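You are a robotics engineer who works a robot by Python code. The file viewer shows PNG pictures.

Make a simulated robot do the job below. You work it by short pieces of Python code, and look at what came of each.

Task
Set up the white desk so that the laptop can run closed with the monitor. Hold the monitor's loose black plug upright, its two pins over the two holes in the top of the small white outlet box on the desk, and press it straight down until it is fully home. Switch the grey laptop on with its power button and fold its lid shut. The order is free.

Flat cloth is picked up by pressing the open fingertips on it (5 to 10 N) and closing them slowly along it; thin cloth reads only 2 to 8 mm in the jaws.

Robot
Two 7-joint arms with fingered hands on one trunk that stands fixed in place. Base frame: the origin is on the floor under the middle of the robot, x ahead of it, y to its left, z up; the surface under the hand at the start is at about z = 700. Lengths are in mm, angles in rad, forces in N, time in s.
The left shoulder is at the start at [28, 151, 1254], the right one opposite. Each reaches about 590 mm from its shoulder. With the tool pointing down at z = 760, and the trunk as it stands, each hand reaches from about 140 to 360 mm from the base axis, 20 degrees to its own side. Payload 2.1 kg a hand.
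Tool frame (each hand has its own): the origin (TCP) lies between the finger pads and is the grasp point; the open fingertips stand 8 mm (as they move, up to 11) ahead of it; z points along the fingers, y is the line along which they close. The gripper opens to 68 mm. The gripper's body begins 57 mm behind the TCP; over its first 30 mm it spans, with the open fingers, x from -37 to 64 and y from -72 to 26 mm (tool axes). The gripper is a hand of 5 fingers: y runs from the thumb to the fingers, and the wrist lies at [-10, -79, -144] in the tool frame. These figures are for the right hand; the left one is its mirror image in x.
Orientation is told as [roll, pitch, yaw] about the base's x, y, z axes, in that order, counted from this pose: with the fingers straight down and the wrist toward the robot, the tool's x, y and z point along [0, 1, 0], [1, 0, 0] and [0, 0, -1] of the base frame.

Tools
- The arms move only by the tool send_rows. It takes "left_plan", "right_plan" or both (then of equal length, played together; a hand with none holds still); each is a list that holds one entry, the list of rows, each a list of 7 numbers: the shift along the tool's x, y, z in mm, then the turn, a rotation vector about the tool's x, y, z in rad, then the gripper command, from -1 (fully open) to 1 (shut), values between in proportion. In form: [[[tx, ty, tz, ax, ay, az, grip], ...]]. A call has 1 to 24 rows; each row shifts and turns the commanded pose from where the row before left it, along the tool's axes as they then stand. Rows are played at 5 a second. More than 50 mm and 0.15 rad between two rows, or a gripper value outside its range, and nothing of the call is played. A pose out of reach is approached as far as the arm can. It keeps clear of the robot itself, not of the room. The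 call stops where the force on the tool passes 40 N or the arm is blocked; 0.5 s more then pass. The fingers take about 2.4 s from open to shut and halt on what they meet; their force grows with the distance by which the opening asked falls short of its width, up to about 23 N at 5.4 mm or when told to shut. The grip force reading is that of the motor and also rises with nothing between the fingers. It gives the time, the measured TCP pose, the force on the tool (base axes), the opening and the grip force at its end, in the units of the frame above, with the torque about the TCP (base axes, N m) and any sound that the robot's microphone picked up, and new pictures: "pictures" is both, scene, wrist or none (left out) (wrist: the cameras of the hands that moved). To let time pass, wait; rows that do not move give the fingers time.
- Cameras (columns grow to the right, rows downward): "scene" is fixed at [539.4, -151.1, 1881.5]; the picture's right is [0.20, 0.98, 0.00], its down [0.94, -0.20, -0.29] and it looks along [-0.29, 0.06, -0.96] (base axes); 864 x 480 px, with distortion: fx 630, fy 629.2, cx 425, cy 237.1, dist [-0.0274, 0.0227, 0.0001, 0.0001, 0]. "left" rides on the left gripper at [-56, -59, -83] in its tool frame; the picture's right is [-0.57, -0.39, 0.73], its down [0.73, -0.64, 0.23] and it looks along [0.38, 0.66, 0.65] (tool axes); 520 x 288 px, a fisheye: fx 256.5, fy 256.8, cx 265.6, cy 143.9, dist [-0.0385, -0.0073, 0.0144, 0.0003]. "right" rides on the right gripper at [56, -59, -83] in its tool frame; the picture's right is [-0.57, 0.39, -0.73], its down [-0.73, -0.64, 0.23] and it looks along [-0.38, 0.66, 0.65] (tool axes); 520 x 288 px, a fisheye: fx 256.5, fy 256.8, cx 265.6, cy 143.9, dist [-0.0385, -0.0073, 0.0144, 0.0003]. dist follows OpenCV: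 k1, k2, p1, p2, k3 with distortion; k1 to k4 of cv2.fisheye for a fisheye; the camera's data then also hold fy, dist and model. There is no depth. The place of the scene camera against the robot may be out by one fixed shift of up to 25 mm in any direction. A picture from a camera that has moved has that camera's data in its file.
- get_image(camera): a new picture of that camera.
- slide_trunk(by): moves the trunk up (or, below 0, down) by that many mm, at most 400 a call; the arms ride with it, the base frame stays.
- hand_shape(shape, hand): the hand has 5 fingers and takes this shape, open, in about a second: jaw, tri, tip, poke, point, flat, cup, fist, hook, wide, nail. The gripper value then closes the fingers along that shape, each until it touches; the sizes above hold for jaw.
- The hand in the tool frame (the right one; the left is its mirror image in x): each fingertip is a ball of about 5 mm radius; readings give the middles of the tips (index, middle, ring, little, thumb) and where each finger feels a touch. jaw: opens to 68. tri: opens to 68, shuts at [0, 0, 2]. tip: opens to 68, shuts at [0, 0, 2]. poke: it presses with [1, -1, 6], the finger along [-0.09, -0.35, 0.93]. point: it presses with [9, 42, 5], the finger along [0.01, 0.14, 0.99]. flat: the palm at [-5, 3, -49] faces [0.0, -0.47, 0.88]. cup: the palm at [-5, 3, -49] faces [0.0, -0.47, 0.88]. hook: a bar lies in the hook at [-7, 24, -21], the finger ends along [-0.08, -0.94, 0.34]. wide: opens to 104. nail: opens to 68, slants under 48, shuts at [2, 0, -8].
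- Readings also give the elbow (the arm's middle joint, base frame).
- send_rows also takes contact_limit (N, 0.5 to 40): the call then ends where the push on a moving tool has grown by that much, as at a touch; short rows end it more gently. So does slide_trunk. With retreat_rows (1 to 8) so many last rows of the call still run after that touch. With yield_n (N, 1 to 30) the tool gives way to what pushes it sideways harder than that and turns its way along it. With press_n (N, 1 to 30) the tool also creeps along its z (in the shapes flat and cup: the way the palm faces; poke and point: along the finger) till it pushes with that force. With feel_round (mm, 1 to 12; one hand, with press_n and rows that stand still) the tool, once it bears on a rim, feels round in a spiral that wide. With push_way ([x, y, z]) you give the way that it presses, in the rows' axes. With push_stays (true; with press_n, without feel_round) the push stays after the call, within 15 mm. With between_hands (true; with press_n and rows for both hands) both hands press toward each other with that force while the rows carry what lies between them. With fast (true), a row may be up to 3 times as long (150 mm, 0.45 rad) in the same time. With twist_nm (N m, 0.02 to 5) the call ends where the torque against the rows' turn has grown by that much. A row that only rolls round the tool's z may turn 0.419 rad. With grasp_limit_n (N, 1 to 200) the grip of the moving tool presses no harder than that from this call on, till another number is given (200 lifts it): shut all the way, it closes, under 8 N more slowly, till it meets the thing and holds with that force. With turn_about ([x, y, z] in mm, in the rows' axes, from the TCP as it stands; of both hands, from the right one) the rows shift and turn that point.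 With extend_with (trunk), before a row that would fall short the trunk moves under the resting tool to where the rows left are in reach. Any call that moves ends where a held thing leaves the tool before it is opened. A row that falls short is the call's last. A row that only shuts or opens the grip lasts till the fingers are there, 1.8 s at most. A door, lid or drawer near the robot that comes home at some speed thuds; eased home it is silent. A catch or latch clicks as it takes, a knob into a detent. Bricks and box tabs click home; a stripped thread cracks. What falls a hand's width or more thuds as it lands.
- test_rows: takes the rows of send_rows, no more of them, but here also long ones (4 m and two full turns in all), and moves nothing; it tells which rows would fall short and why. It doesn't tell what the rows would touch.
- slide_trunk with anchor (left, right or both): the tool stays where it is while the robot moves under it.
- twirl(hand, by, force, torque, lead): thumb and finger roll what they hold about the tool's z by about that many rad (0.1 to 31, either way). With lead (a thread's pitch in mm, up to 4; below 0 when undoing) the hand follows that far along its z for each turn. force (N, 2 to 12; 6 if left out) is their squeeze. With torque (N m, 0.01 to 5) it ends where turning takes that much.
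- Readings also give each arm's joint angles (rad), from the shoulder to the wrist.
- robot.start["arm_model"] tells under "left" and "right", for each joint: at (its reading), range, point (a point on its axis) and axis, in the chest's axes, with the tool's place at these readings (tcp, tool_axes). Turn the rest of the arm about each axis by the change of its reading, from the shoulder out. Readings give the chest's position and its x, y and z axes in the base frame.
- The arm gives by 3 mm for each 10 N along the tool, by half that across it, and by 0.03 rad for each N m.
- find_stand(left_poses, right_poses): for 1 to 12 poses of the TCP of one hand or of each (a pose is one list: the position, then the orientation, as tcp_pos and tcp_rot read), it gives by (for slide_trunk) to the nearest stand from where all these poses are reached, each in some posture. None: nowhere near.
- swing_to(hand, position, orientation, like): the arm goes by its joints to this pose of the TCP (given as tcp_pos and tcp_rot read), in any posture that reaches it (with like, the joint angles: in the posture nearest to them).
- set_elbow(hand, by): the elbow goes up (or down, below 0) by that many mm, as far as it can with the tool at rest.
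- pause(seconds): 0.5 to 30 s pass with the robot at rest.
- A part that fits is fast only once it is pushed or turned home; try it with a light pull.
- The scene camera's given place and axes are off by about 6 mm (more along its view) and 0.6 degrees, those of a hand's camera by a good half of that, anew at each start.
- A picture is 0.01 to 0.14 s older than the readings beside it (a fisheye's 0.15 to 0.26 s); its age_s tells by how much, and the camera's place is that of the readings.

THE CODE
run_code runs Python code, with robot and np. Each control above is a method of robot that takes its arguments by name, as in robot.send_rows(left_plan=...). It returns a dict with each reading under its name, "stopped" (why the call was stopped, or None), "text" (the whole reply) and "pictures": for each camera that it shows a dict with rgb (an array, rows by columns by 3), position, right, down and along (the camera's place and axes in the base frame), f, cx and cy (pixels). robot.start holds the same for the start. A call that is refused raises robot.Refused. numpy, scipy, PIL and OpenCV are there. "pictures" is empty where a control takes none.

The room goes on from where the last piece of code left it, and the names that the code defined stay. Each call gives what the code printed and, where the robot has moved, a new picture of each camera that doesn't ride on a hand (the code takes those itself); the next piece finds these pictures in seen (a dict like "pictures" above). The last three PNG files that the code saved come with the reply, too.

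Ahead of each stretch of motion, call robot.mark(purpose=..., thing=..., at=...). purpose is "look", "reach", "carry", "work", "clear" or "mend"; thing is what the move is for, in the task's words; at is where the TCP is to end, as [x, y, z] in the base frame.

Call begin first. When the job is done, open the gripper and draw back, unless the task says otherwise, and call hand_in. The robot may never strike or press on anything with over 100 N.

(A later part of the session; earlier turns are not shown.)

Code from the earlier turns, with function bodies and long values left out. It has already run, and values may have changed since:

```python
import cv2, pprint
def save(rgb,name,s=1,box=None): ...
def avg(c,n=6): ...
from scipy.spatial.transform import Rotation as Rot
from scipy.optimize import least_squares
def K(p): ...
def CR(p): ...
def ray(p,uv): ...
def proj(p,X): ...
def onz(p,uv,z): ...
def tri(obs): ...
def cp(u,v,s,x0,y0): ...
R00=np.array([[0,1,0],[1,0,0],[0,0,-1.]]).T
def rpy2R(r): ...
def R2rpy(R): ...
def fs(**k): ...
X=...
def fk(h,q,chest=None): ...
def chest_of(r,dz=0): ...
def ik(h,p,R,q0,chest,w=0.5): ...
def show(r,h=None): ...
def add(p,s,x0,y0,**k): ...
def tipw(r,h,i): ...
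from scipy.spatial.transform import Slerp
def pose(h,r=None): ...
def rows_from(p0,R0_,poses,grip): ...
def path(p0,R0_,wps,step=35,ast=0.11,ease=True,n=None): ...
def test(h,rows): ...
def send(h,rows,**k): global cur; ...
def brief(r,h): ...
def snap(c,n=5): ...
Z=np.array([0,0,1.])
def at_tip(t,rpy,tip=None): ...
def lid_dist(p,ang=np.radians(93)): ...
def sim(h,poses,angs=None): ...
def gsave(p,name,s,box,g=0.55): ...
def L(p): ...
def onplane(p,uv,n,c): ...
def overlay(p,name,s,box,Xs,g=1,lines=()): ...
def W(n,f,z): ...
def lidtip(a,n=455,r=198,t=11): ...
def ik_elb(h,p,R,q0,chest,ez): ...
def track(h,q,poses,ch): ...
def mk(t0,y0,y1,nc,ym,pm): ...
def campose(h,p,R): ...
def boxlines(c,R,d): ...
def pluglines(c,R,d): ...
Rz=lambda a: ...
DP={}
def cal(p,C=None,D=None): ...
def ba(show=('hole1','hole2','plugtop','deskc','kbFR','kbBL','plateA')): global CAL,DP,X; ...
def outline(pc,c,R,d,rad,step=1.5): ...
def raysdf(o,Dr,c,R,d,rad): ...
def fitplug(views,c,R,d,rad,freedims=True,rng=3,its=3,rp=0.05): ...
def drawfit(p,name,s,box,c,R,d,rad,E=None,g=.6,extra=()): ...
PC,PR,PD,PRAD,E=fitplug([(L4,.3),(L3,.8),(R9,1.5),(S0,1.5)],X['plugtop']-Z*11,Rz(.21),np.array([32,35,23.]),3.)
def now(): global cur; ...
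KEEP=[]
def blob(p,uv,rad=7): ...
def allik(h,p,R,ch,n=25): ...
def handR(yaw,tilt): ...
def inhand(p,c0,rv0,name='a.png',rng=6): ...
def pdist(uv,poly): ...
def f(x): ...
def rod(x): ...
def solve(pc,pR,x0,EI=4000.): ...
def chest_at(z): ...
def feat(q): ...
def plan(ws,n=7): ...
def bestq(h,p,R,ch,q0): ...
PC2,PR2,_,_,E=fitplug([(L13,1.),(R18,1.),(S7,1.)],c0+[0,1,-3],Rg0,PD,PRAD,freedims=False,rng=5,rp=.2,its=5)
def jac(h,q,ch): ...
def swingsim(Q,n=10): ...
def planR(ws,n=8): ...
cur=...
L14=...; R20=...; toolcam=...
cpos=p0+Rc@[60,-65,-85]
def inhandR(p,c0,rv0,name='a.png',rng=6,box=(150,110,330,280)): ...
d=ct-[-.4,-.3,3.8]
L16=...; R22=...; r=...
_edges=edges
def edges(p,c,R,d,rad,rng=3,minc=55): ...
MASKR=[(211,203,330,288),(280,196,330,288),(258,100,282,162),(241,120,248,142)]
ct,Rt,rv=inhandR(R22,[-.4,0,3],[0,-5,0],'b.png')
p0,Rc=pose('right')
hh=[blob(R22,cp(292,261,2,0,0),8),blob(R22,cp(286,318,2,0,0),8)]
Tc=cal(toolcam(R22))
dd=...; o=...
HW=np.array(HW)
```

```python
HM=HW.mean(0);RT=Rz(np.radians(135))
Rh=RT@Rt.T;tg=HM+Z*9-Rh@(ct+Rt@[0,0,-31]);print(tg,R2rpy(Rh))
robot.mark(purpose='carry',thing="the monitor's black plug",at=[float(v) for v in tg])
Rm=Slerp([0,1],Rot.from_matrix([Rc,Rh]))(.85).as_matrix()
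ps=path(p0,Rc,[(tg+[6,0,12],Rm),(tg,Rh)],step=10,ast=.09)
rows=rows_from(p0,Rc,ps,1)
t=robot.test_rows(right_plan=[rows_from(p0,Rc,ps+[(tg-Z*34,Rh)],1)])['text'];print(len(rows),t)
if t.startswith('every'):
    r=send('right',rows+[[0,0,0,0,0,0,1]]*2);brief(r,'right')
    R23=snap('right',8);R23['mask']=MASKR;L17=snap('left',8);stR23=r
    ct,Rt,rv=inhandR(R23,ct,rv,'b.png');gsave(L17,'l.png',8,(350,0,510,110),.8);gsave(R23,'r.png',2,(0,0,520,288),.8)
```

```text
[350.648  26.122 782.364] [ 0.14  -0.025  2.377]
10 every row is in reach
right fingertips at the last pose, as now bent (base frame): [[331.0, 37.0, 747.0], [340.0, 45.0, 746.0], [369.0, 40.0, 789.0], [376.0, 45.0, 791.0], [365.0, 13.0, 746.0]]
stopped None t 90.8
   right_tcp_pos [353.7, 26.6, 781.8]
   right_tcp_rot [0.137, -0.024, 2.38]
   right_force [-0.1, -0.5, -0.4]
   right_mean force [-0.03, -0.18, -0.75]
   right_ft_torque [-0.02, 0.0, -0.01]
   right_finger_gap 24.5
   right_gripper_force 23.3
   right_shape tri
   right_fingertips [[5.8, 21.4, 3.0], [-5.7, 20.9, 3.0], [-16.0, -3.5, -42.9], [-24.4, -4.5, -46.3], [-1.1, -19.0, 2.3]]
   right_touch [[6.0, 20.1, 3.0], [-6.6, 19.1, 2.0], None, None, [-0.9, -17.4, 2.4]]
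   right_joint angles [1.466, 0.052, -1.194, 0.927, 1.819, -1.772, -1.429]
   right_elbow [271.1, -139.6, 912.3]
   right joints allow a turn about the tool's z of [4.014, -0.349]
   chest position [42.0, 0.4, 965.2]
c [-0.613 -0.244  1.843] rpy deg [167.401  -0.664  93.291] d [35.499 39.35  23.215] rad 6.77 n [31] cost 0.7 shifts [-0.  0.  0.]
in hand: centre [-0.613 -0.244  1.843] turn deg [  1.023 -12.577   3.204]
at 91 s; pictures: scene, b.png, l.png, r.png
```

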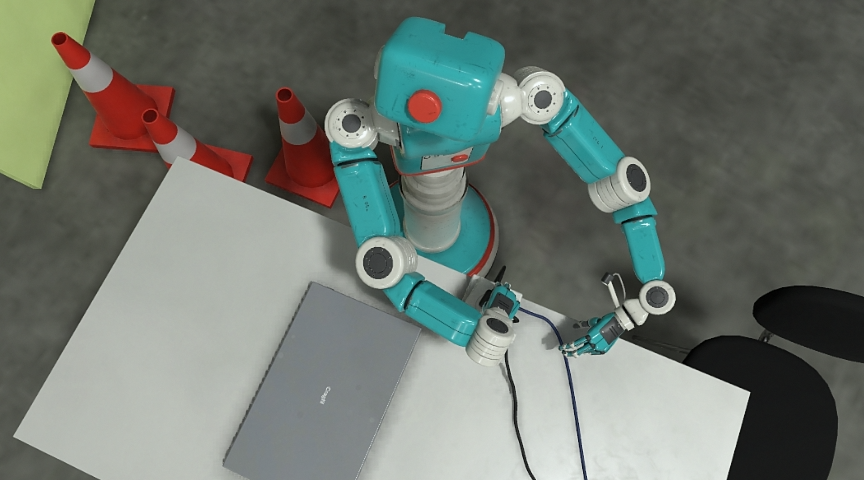

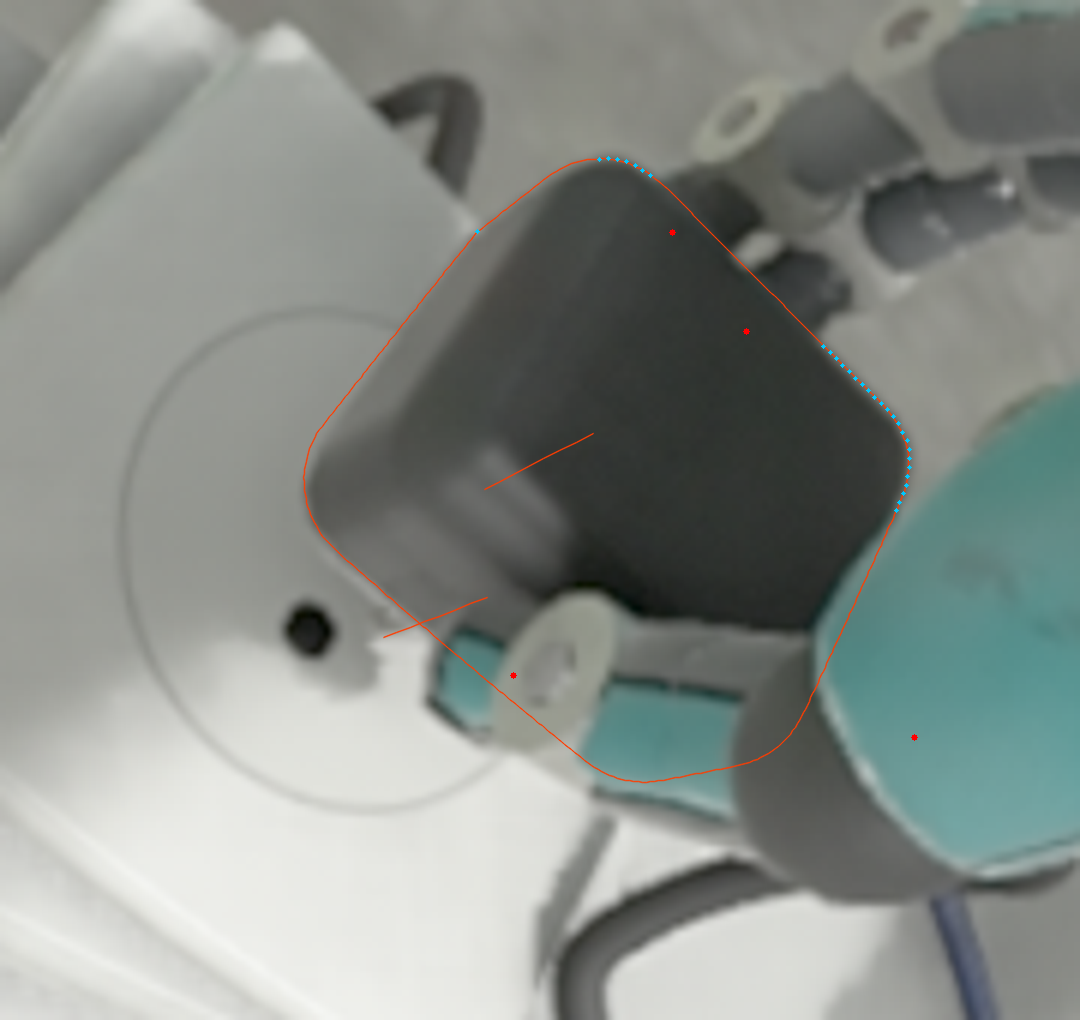

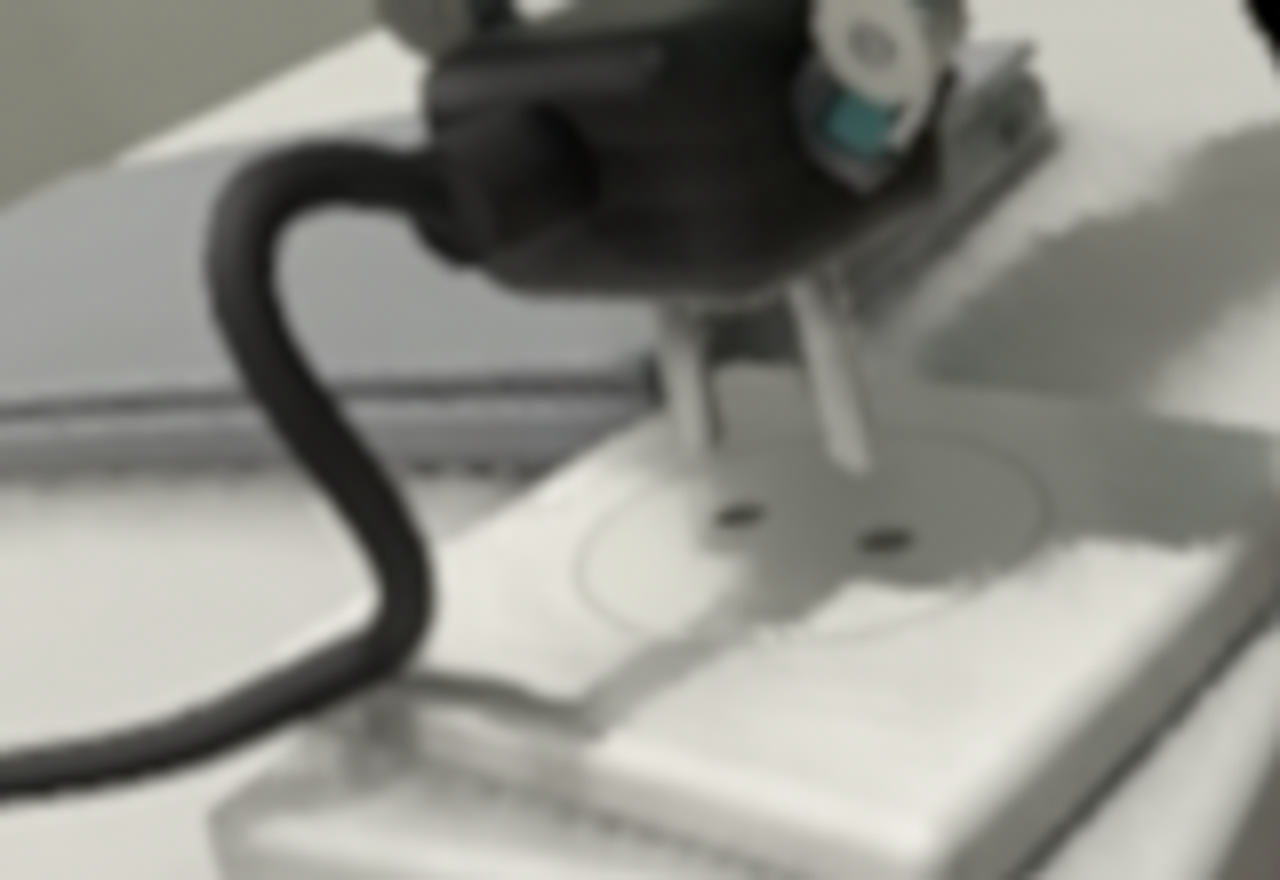

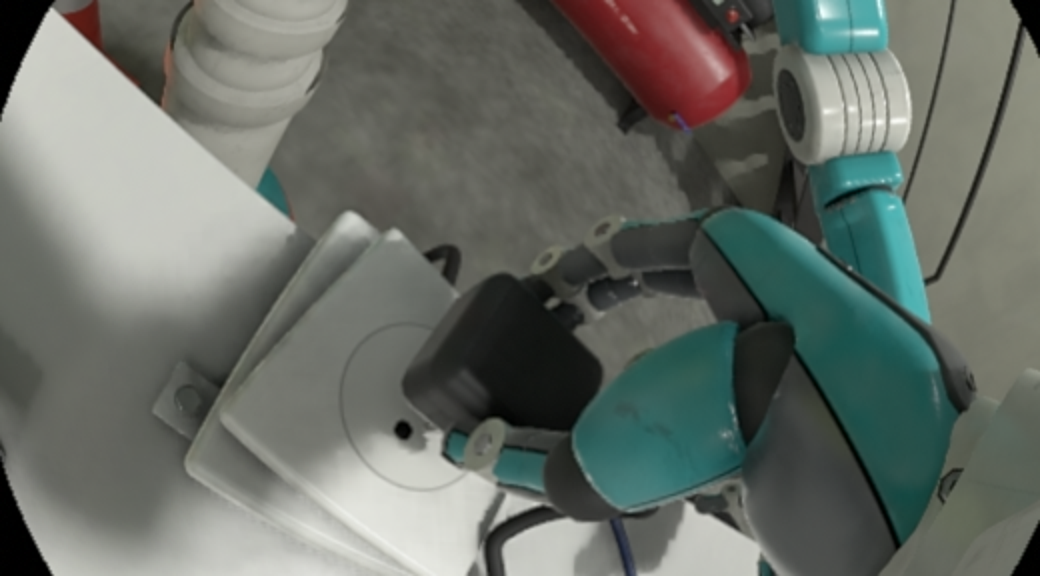

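```python
HC=np.array([352.5,27.5,741.]);HA=HC-RT[:,0]*9.5;HB=HC+RT[:,0]*9.5   # A: thumb side
def anchor(p,obs):
    DP.pop(id(p),None);pc=cal(p);sh=np.zeros(3)
    for Y,uv in obs:
        o,dd=ray(pc,uv);sh+=((Y-o)-dd*((Y-o)@dd))/len(obs)
    DP[id(p)]=np.r_[CR(p).T@sh,0,0,0];KEEP.append(p);return sh
hA=blob(L17,cp(738,516,8,350,0),4.5);hB=blob(L17,cp(886,540,8,350,0),4.5)
print(anchor(L17,[(HA,hA),(HB,hB)]),proj(cal(L17),[HA,HB])-[hA,hB])
print(anchor(R23,[(HA,blob(R23,cp(309,630,6,150,110),7))]))
PLEN=30.8
def fit2(pl,prr,c,R,tipsL,linesL,tipR=None,minc=22):
    for it in range(4):
        Es=[edges(p,c,R,PD,PRAD,3 if it==0 else 2,minc) for p in (pl,prr)]
        RY=[(cal(p)['position'],np.array([ray(cal(p),e)[1] for e in E])) for p,E in zip((pl,prr),Es)]
        cl,cr=cal(pl),cal(prr)
        def f(x):
            R2=cv2.Rodrigues(x[3:6])[0]@R;c2=c+x[:3];res=[]
            for (o,Dr),w in zip(RY,(1.5,1.)):
                s,t=raysdf(o,Dr,c2,R2,PD+x[6],PRAD);res+=list(s/t*256/w)
            for sg,tp,ln in zip((-1,1),tipsL,linesL):
                a,b=proj(cl,[c2+R2@[sg*9.5,0,-PLEN+x[7]],c2+R2@[sg*9.5,0,-12]]);n=np.array([b[1]-a[1],a[0]-b[0]]);n/=np.linalg.norm(n)
                if tp is not None: res+=list((a-tp)/.4)
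                if ln is not None: res+=[(ln-a)@n/.4]
            if tipR is not None: res+=list((proj(cr,c2+R2@[-9.5,0,-PLEN+x[7]])[0]-tipR)/1.)
            return np.r_[res,x[6]/.3,x[7]/.5]
        s=least_squares(f,np.zeros(8),loss='soft_l1',jac=lambda x:np.stack([(f(x+e)-f(x-e))/(2*e.max()) for e in np.diag([.02]*3+[.001]*3+[.02]*2)],1),max_nfev=15)
        c=c+s.x[:3];R=cv2.Rodrigues(s.x[3:6])[0]@R
    tipm=c+R@[0,0,-PLEN+s.x[7]]
    print('cost %.1f'%s.cost,[len(e) for e in Es],s.x[6:],'| tips-holes (along pins, away from cord, up)',RT.T@(tipm-HC),'| turn deg',np.degrees(cv2.Rodrigues(RT.T@R)[0].ravel()))
    return c,R,tipm,Es
p0,Rc=pose('right')
L17['mask']=[(450,0,520,40),(350,0,412,34),(350,0,520,6)]
cw,Rw,tipm,Es=fit2(L17,R23,HC+[0,0,40],Rc@Rt,[cp(703,452,8,350,0),cp(855,470,8,350,0)],[cp(682,315,8,350,0),cp(812,300,8,350,0)])
drawfit(L17,'l.png',10,(390,0,490,80),cw,Rw,PD,PRAD,Es[0],extra=[HA,HB,HA+Z*10,HB+Z*10,HA+Z*25,HB+Z*25])
drawfit(R23,'r.png',8,(185,125,315,235),cw,Rw,PD,PRAD,Es[1],g=.8,extra=[HA,HA+Z*10])
```

```text
[-0.192 -0.52   1.375] [[-0.194  0.074]
 [ 0.223 -0.021]]
[0.563 0.237 0.085]
cost 10.7 [24, 78] [ 0.676 -0.334] | tips-holes (along pins, away from cord, up) [ 0.784 -3.527  8.348] | turn deg [-3.347  0.217  0.038]
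at 91 s; pictures: l.png, r.png
```

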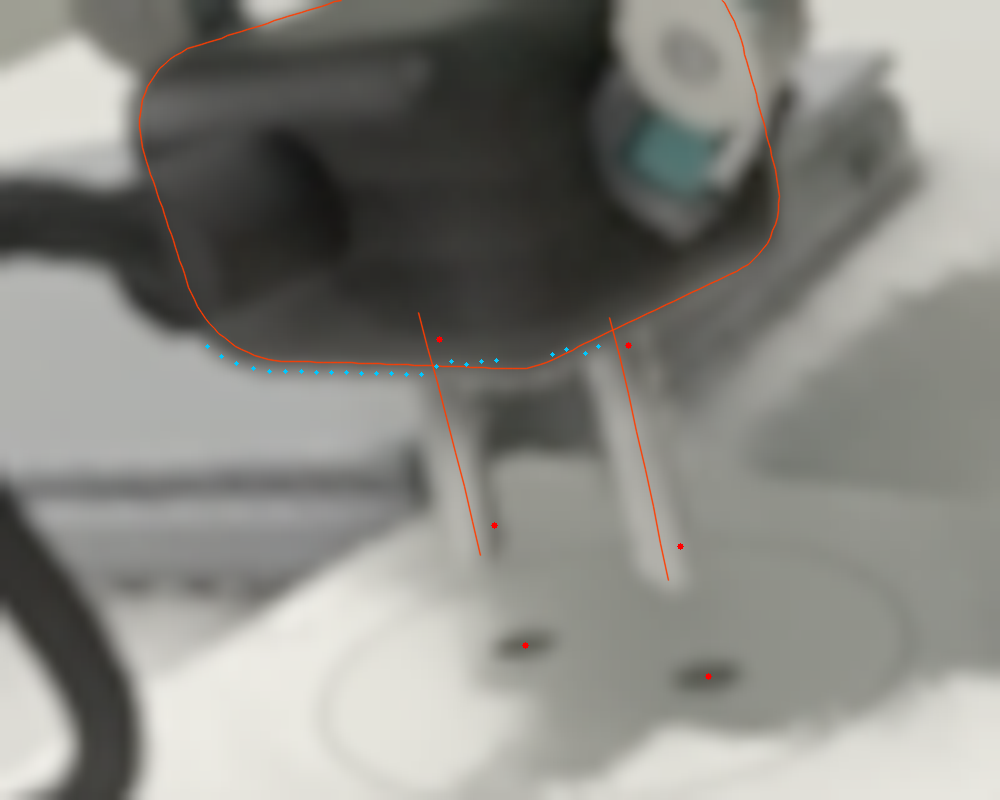

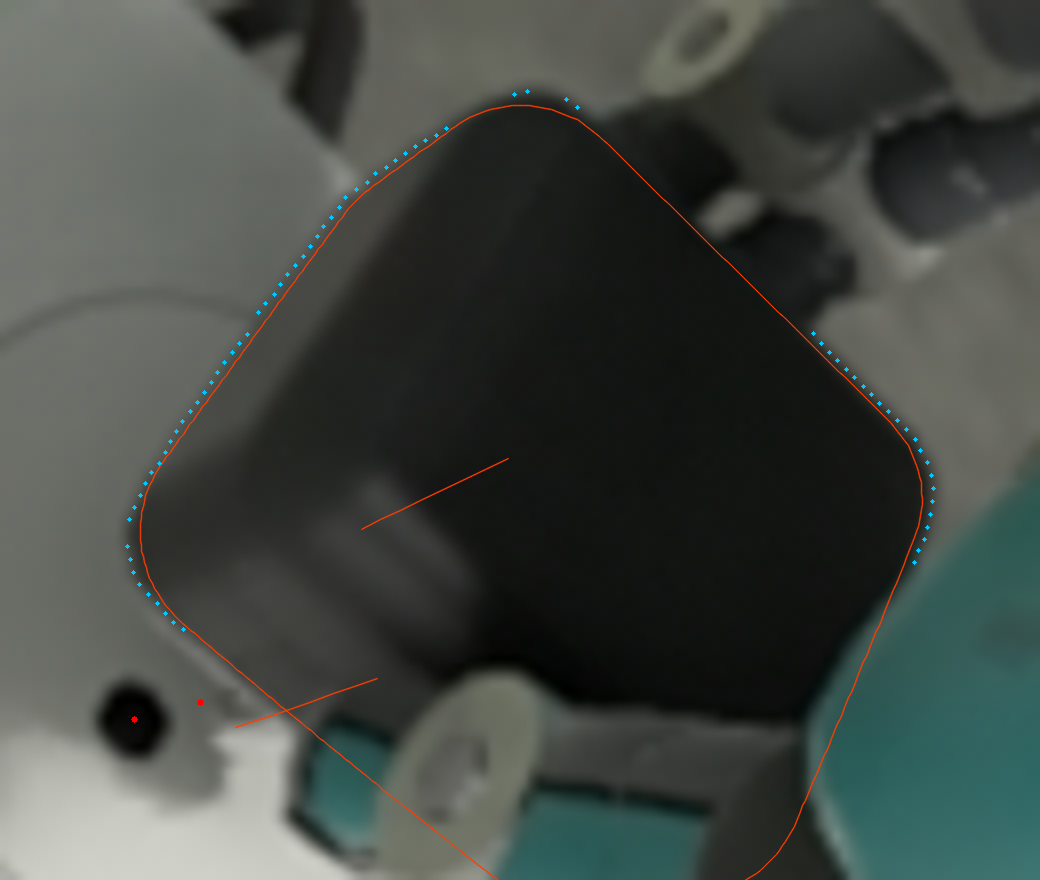

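```python
def nudge(dw,rvdeg=(0,0,0),about=None,n=3,still=2,**k):
    # dw, rv in the outlet's axes (along pins, away from cord, up); turn about the plug's middle
    p0,Rc=pose('right');piv=p0+Rc@np.array([-.6,-.3,2.]) if about is None else about;ps=[]
    for u in np.arange(1,n+1)/n:
        D=cv2.Rodrigues(RT@np.radians(np.array(rvdeg,float))*u)[0];ps.append((piv+D@(p0-piv)+RT@np.array(dw,float)*u,D@Rc))
    r=send('right',rows_from(p0,Rc,ps,1)+[[0,0,0,0,0,0,1]]*still,**k)
    print(r['stopped'],'| moved',RT.T@(pose('right')[0]-p0),'| tcp',r['right_tcp_pos'],'| F',r['right_force'],r.get('right_mean force'),r['right_ft_torque'],r.get('heard'))
    print('  ',r['right_fingertips'],r['right_joint angles'],[k for k in r if 'reach' in k]);return r
def look2():
    pr_=snap('right',8);pr_['mask']=MASKR;pl_=snap('left',8)
    gsave(pl_,'l.png',8,(350,0,510,110),.8);gsave(pr_,'r.png',7,(165,120,325,270),.8);return pl_,pr_
r=nudge([-.6,1.5,-5.2],[4.5,0,0])
L18,R24=look2()
```

```text
None | moved [ 1.556  2.404 -3.4  ] | tcp [350.9, 26.0, 778.4] | F [-0.7, -0.5, -0.2] [-0.02, -0.17, 0.29] [0.02, -0.04, -0.04] None
   [[5.8, 21.4, 3.0], [-5.7, 20.9, 3.0], [-16.0, -3.5, -42.9], [-24.4, -4.5, -46.3], [0.6, -18.8, 1.7]] [1.478, -0.021, -1.216, 0.78, 1.815, -1.826, -1.456] []
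at 92 s; pictures: scene, l.png, r.png
```

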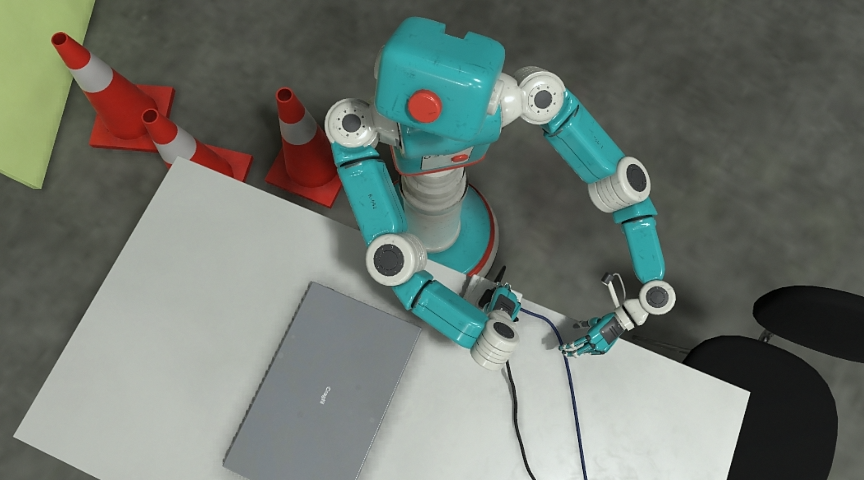

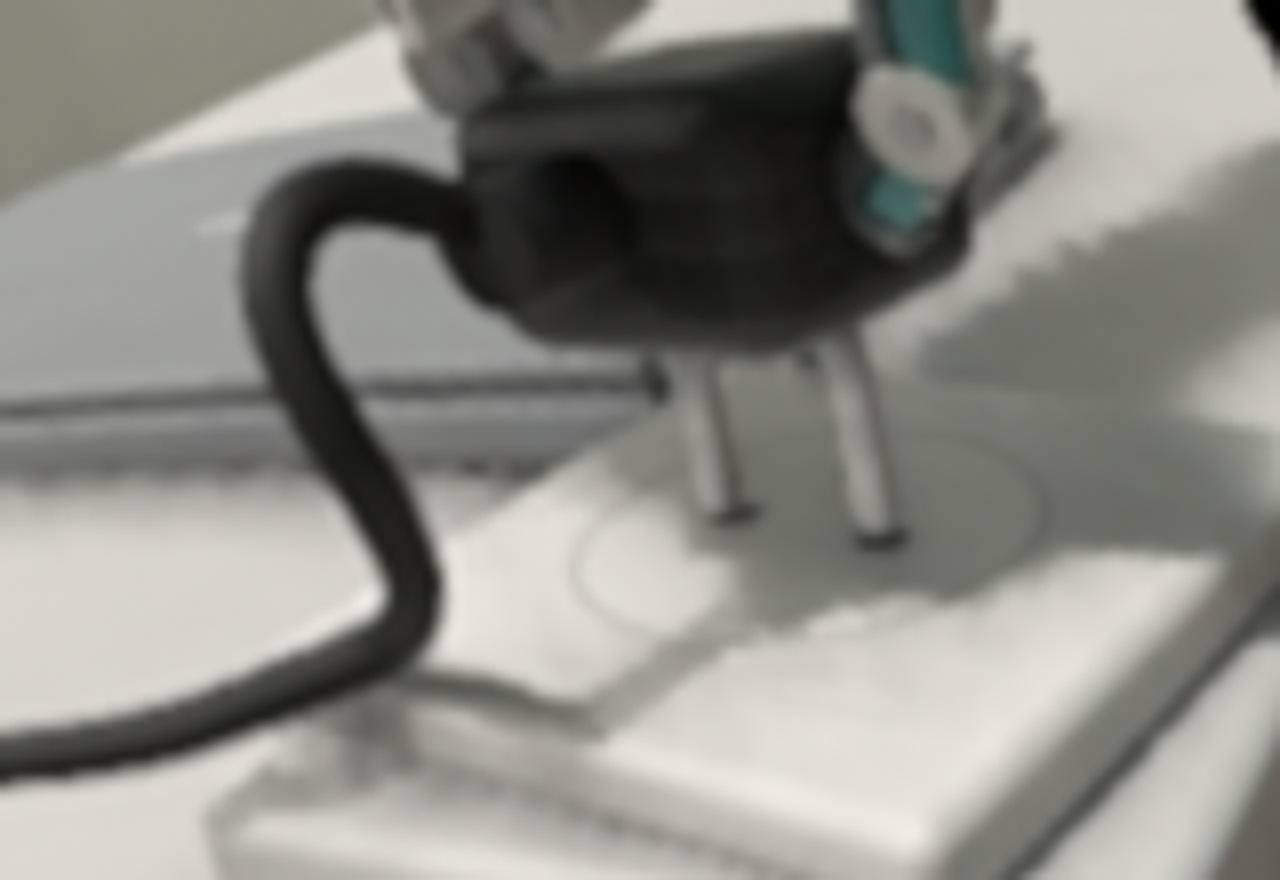

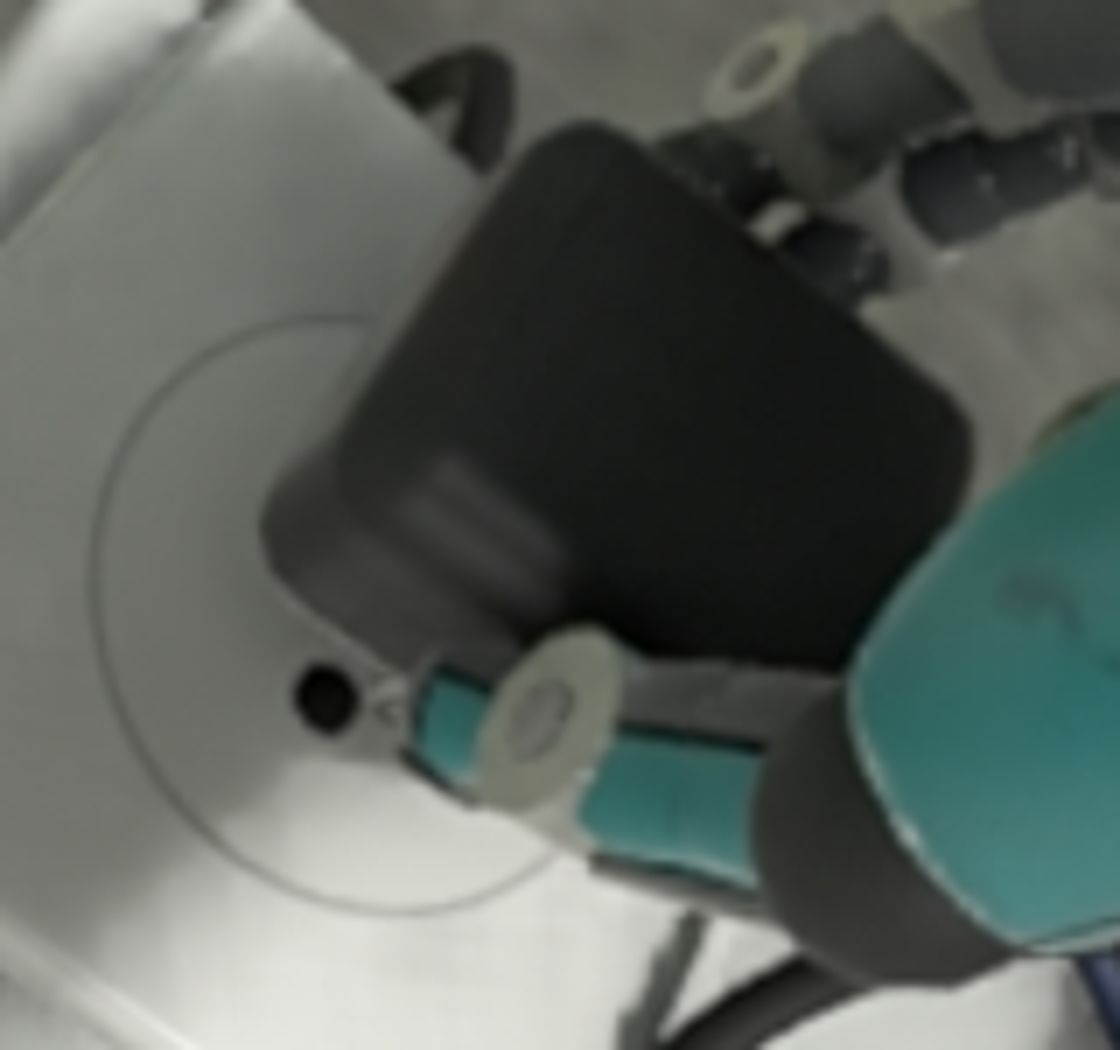

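```python
def shiftL(p):
    a=L17['rgb'].mean(2)[85:150,440:510].astype(np.float32);b=p['rgb'].mean(2)[85:150,440:510].astype(np.float32)
    _,M=cv2.findTransformECC(a,b,np.eye(2,3,dtype=np.float32),cv2.MOTION_TRANSLATION);return M[:,2]
s=shiftL(L18);print(s)
anchor(L18,[(HA,hA+s),(HB,hB+s)]);print(anchor(R24,[(HA,blob(R24,cp(326,699,7,165,120),6.5))]))
L18['mask']=[(454,0,520,40),(350,0,416,40),(350,0,425,12)]
p0,Rc=pose('right')
cw,Rw,tipm,Es=fit2(L18,R24,cw+[-2,0,-4],Rw,[cp(720,510,8,350,0),cp(875,530,8,350,0)],[cp(692,370,8,350,0),cp(838,345,8,350,0)],cp(385,703,7,165,120))
drawfit(L18,'l.png',10,(390,0,490,80),cw,Rw,PD,PRAD,Es[0],extra=[HA,HB,HA+Z*10,HB+Z*10,HA+Z*25,HB+Z*25])
drawfit(R24,'r.png',8,(185,125,315,235),cw,Rw,PD,PRAD,Es[1],g=.8,extra=[HA,HA+Z*10])
gsave(R24,'a.png',24,(200,205,240,235),.8)
print(np.degrees(cv2.Rodrigues(Rc.T@Rw@R00.T)[0].ravel()))
```

```text
[-0.399 -0.203]
[ 0.887  0.129 -0.024]
cost 17.0 [50, 68] [-0.206 -0.231] | tips-holes (along pins, away from cord, up) [ 2.299 -4.305  2.833] | turn deg [-4.643  1.159  1.441]
[  2.781 -17.172  -0.009]
at 92 s; pictures: l.png, r.png, a.png
```

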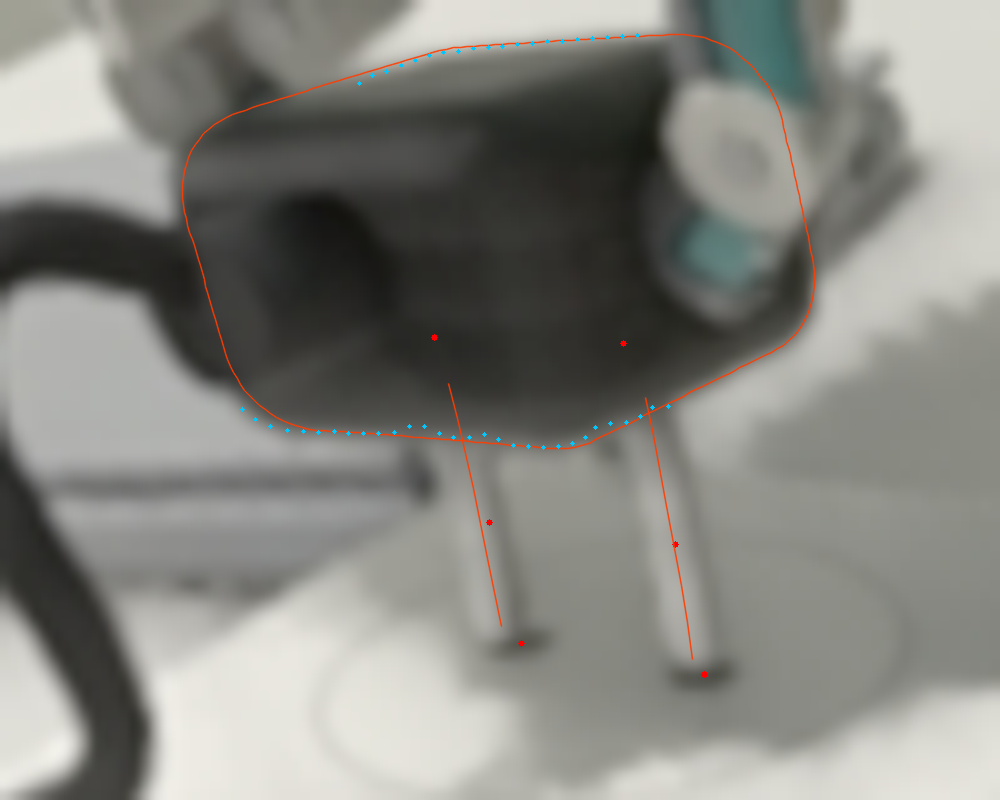

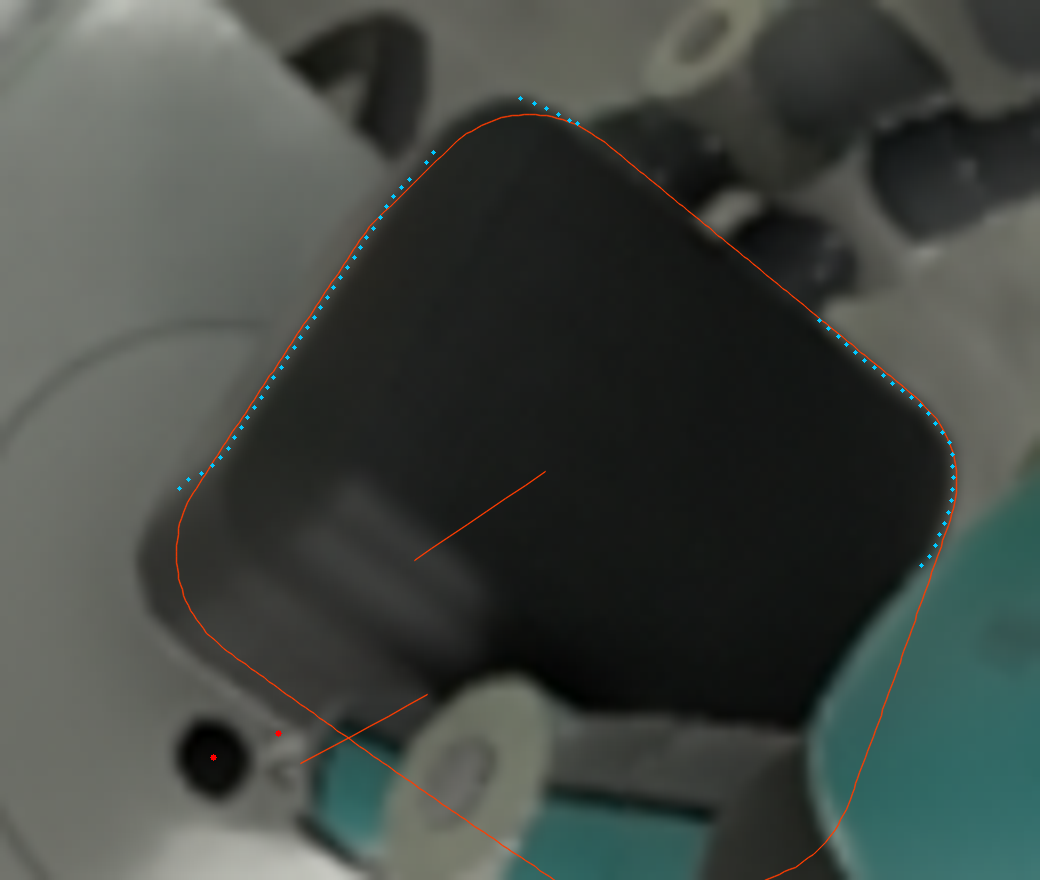

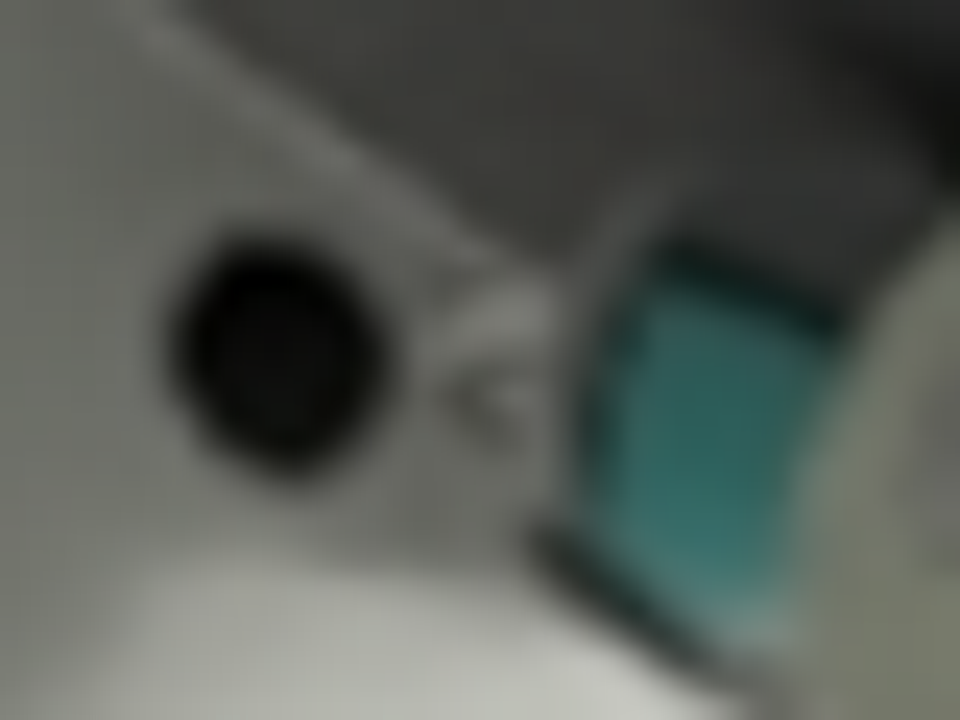

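```python
tA,res=tri([(cal(L18),cp(720,510,8,350,0)),(cal(R24),cp(495,358,24,200,205))]);print(RT.T@(tA-HA),res)
o,dd=ray(cal(L18),cp(875,530,8,350,0));tB=o+dd*(tA[2]-o[2])/dd[2];print(RT.T@(tB-HB))
R24['mask']=MASKR+[(207,140,245,184)]
cw,Rw,tipm,Es=fit2(L18,R24,cw+RT@[-1,1.5,0],Rw,[cp(720,510,8,350,0),cp(875,530,8,350,0)],[cp(692,370,8,350,0),cp(838,345,8,350,0)],cp(495,358,24,200,205))
drawfit(L18,'l.png',10,(390,0,490,80),cw,Rw,PD,PRAD,Es[0],extra=[HA,HB,HA+Z*10,HB+Z*10,HA+Z*25,HB+Z*25])
drawfit(R24,'r.png',8,(185,125,315,235),cw,Rw,PD,PRAD,Es[1],g=.8,extra=[HA,HA+Z*10])
print(np.degrees(cv2.Rodrigues(Rc.T@Rw@R00.T)[0].ravel()))
print('kink',RT.T@(onz(cal(L18),cp(402,640,8,350,0),744.5)-HC))
```

```text
[ 1.929 -3.979  2.462] [array([ 0.5, -0.2]), array([0.1, 0.7])]
[ 1.72  -3.281  2.462]
cost 8.5 [48, 48] [ 0.575 -0.246] | tips-holes (along pins, away from cord, up) [ 2.1   -4.111  2.68 ] | turn deg [-6.034 -0.367  1.26 ]
[  1.256 -18.583  -0.014]
kink [-19.365 -40.387   3.5  ]
at 92 s; pictures: l.png, r.png
```

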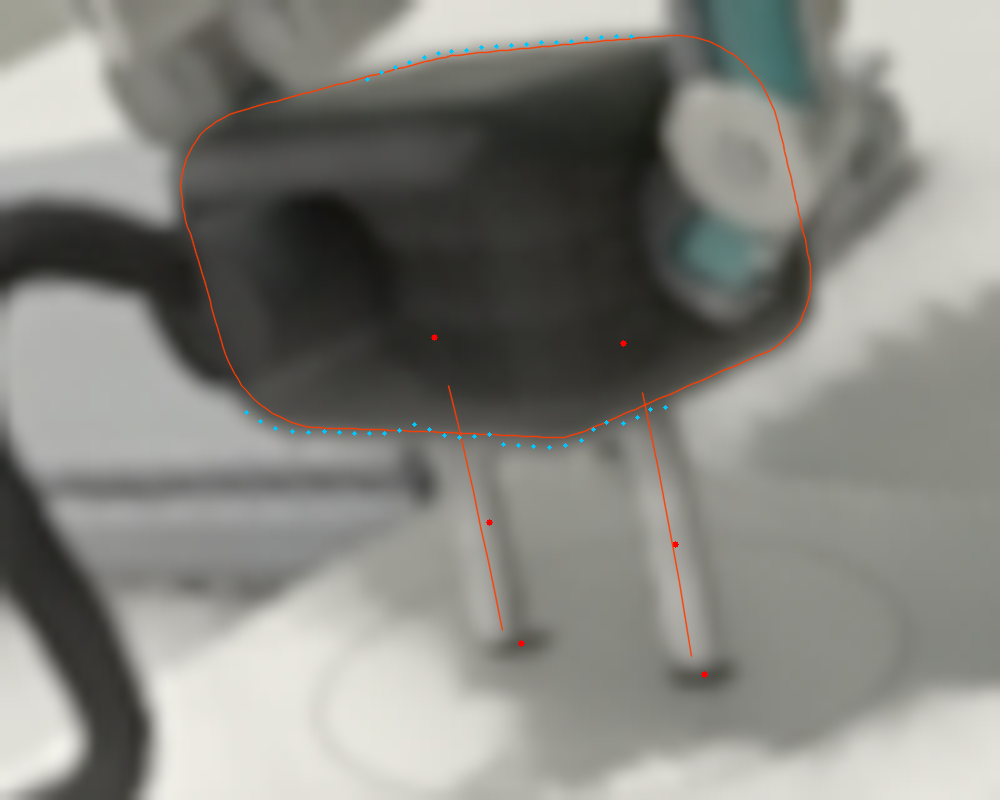

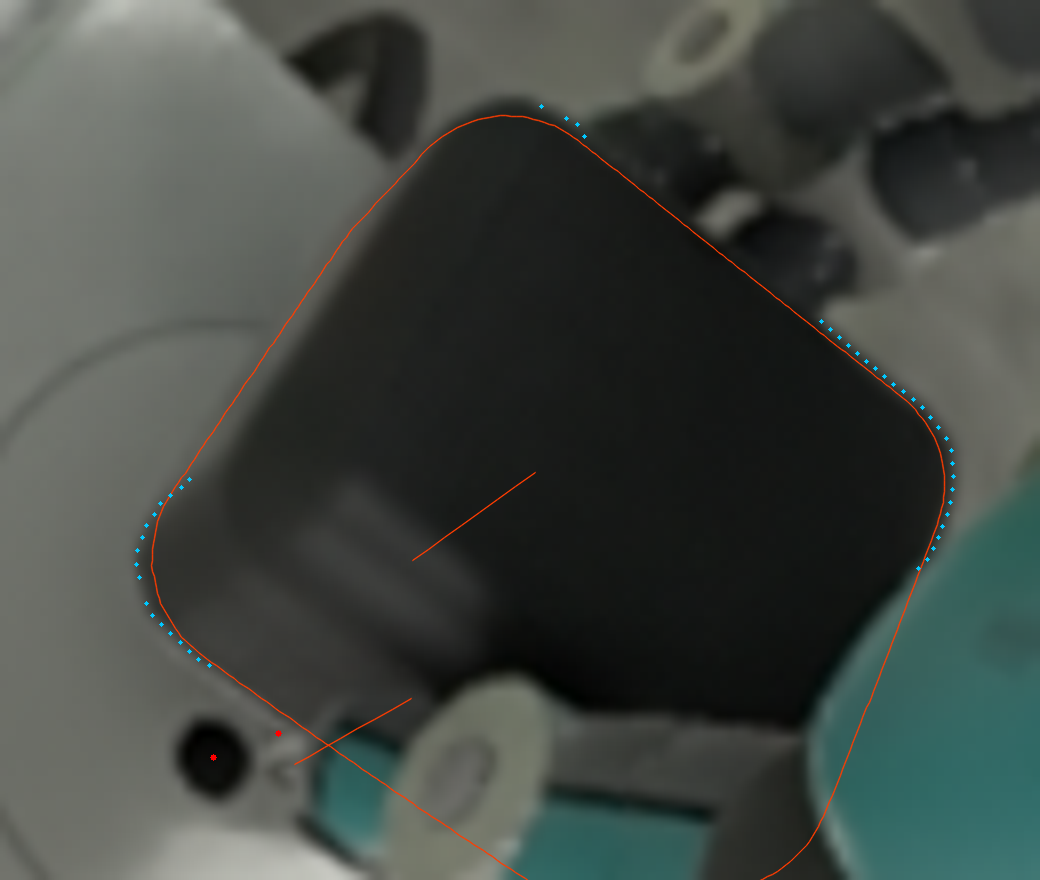

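```python
robot.mark(purpose='work',thing="the monitor's black plug",at=[352.,27.,755.])
r=nudge([-2.0,4.5,-1.0],[2.5,0,-1])
L19,R25=look2();gsave(R25,'a.png',24,(200,205,240,235),.8)
```

```text
None | moved [-0.919  3.323 -0.8  ] | tcp [349.2, 23.0, 777.6] | F [-1.5, 0.8, 0.9] [-0.35, 0.68, 0.7] [0.06, -0.08, 0.05] None
   [[5.8, 21.4, 3.0], [-5.7, 20.9, 3.0], [-16.0, -3.5, -42.9], [-24.4, -4.5, -46.3], [0.6, -18.8, 1.7]] [1.522, -0.014, -1.332, 0.756, 1.923, -1.808, -1.445] []
at 93 s; pictures: scene, l.png, r.png, a.png
```

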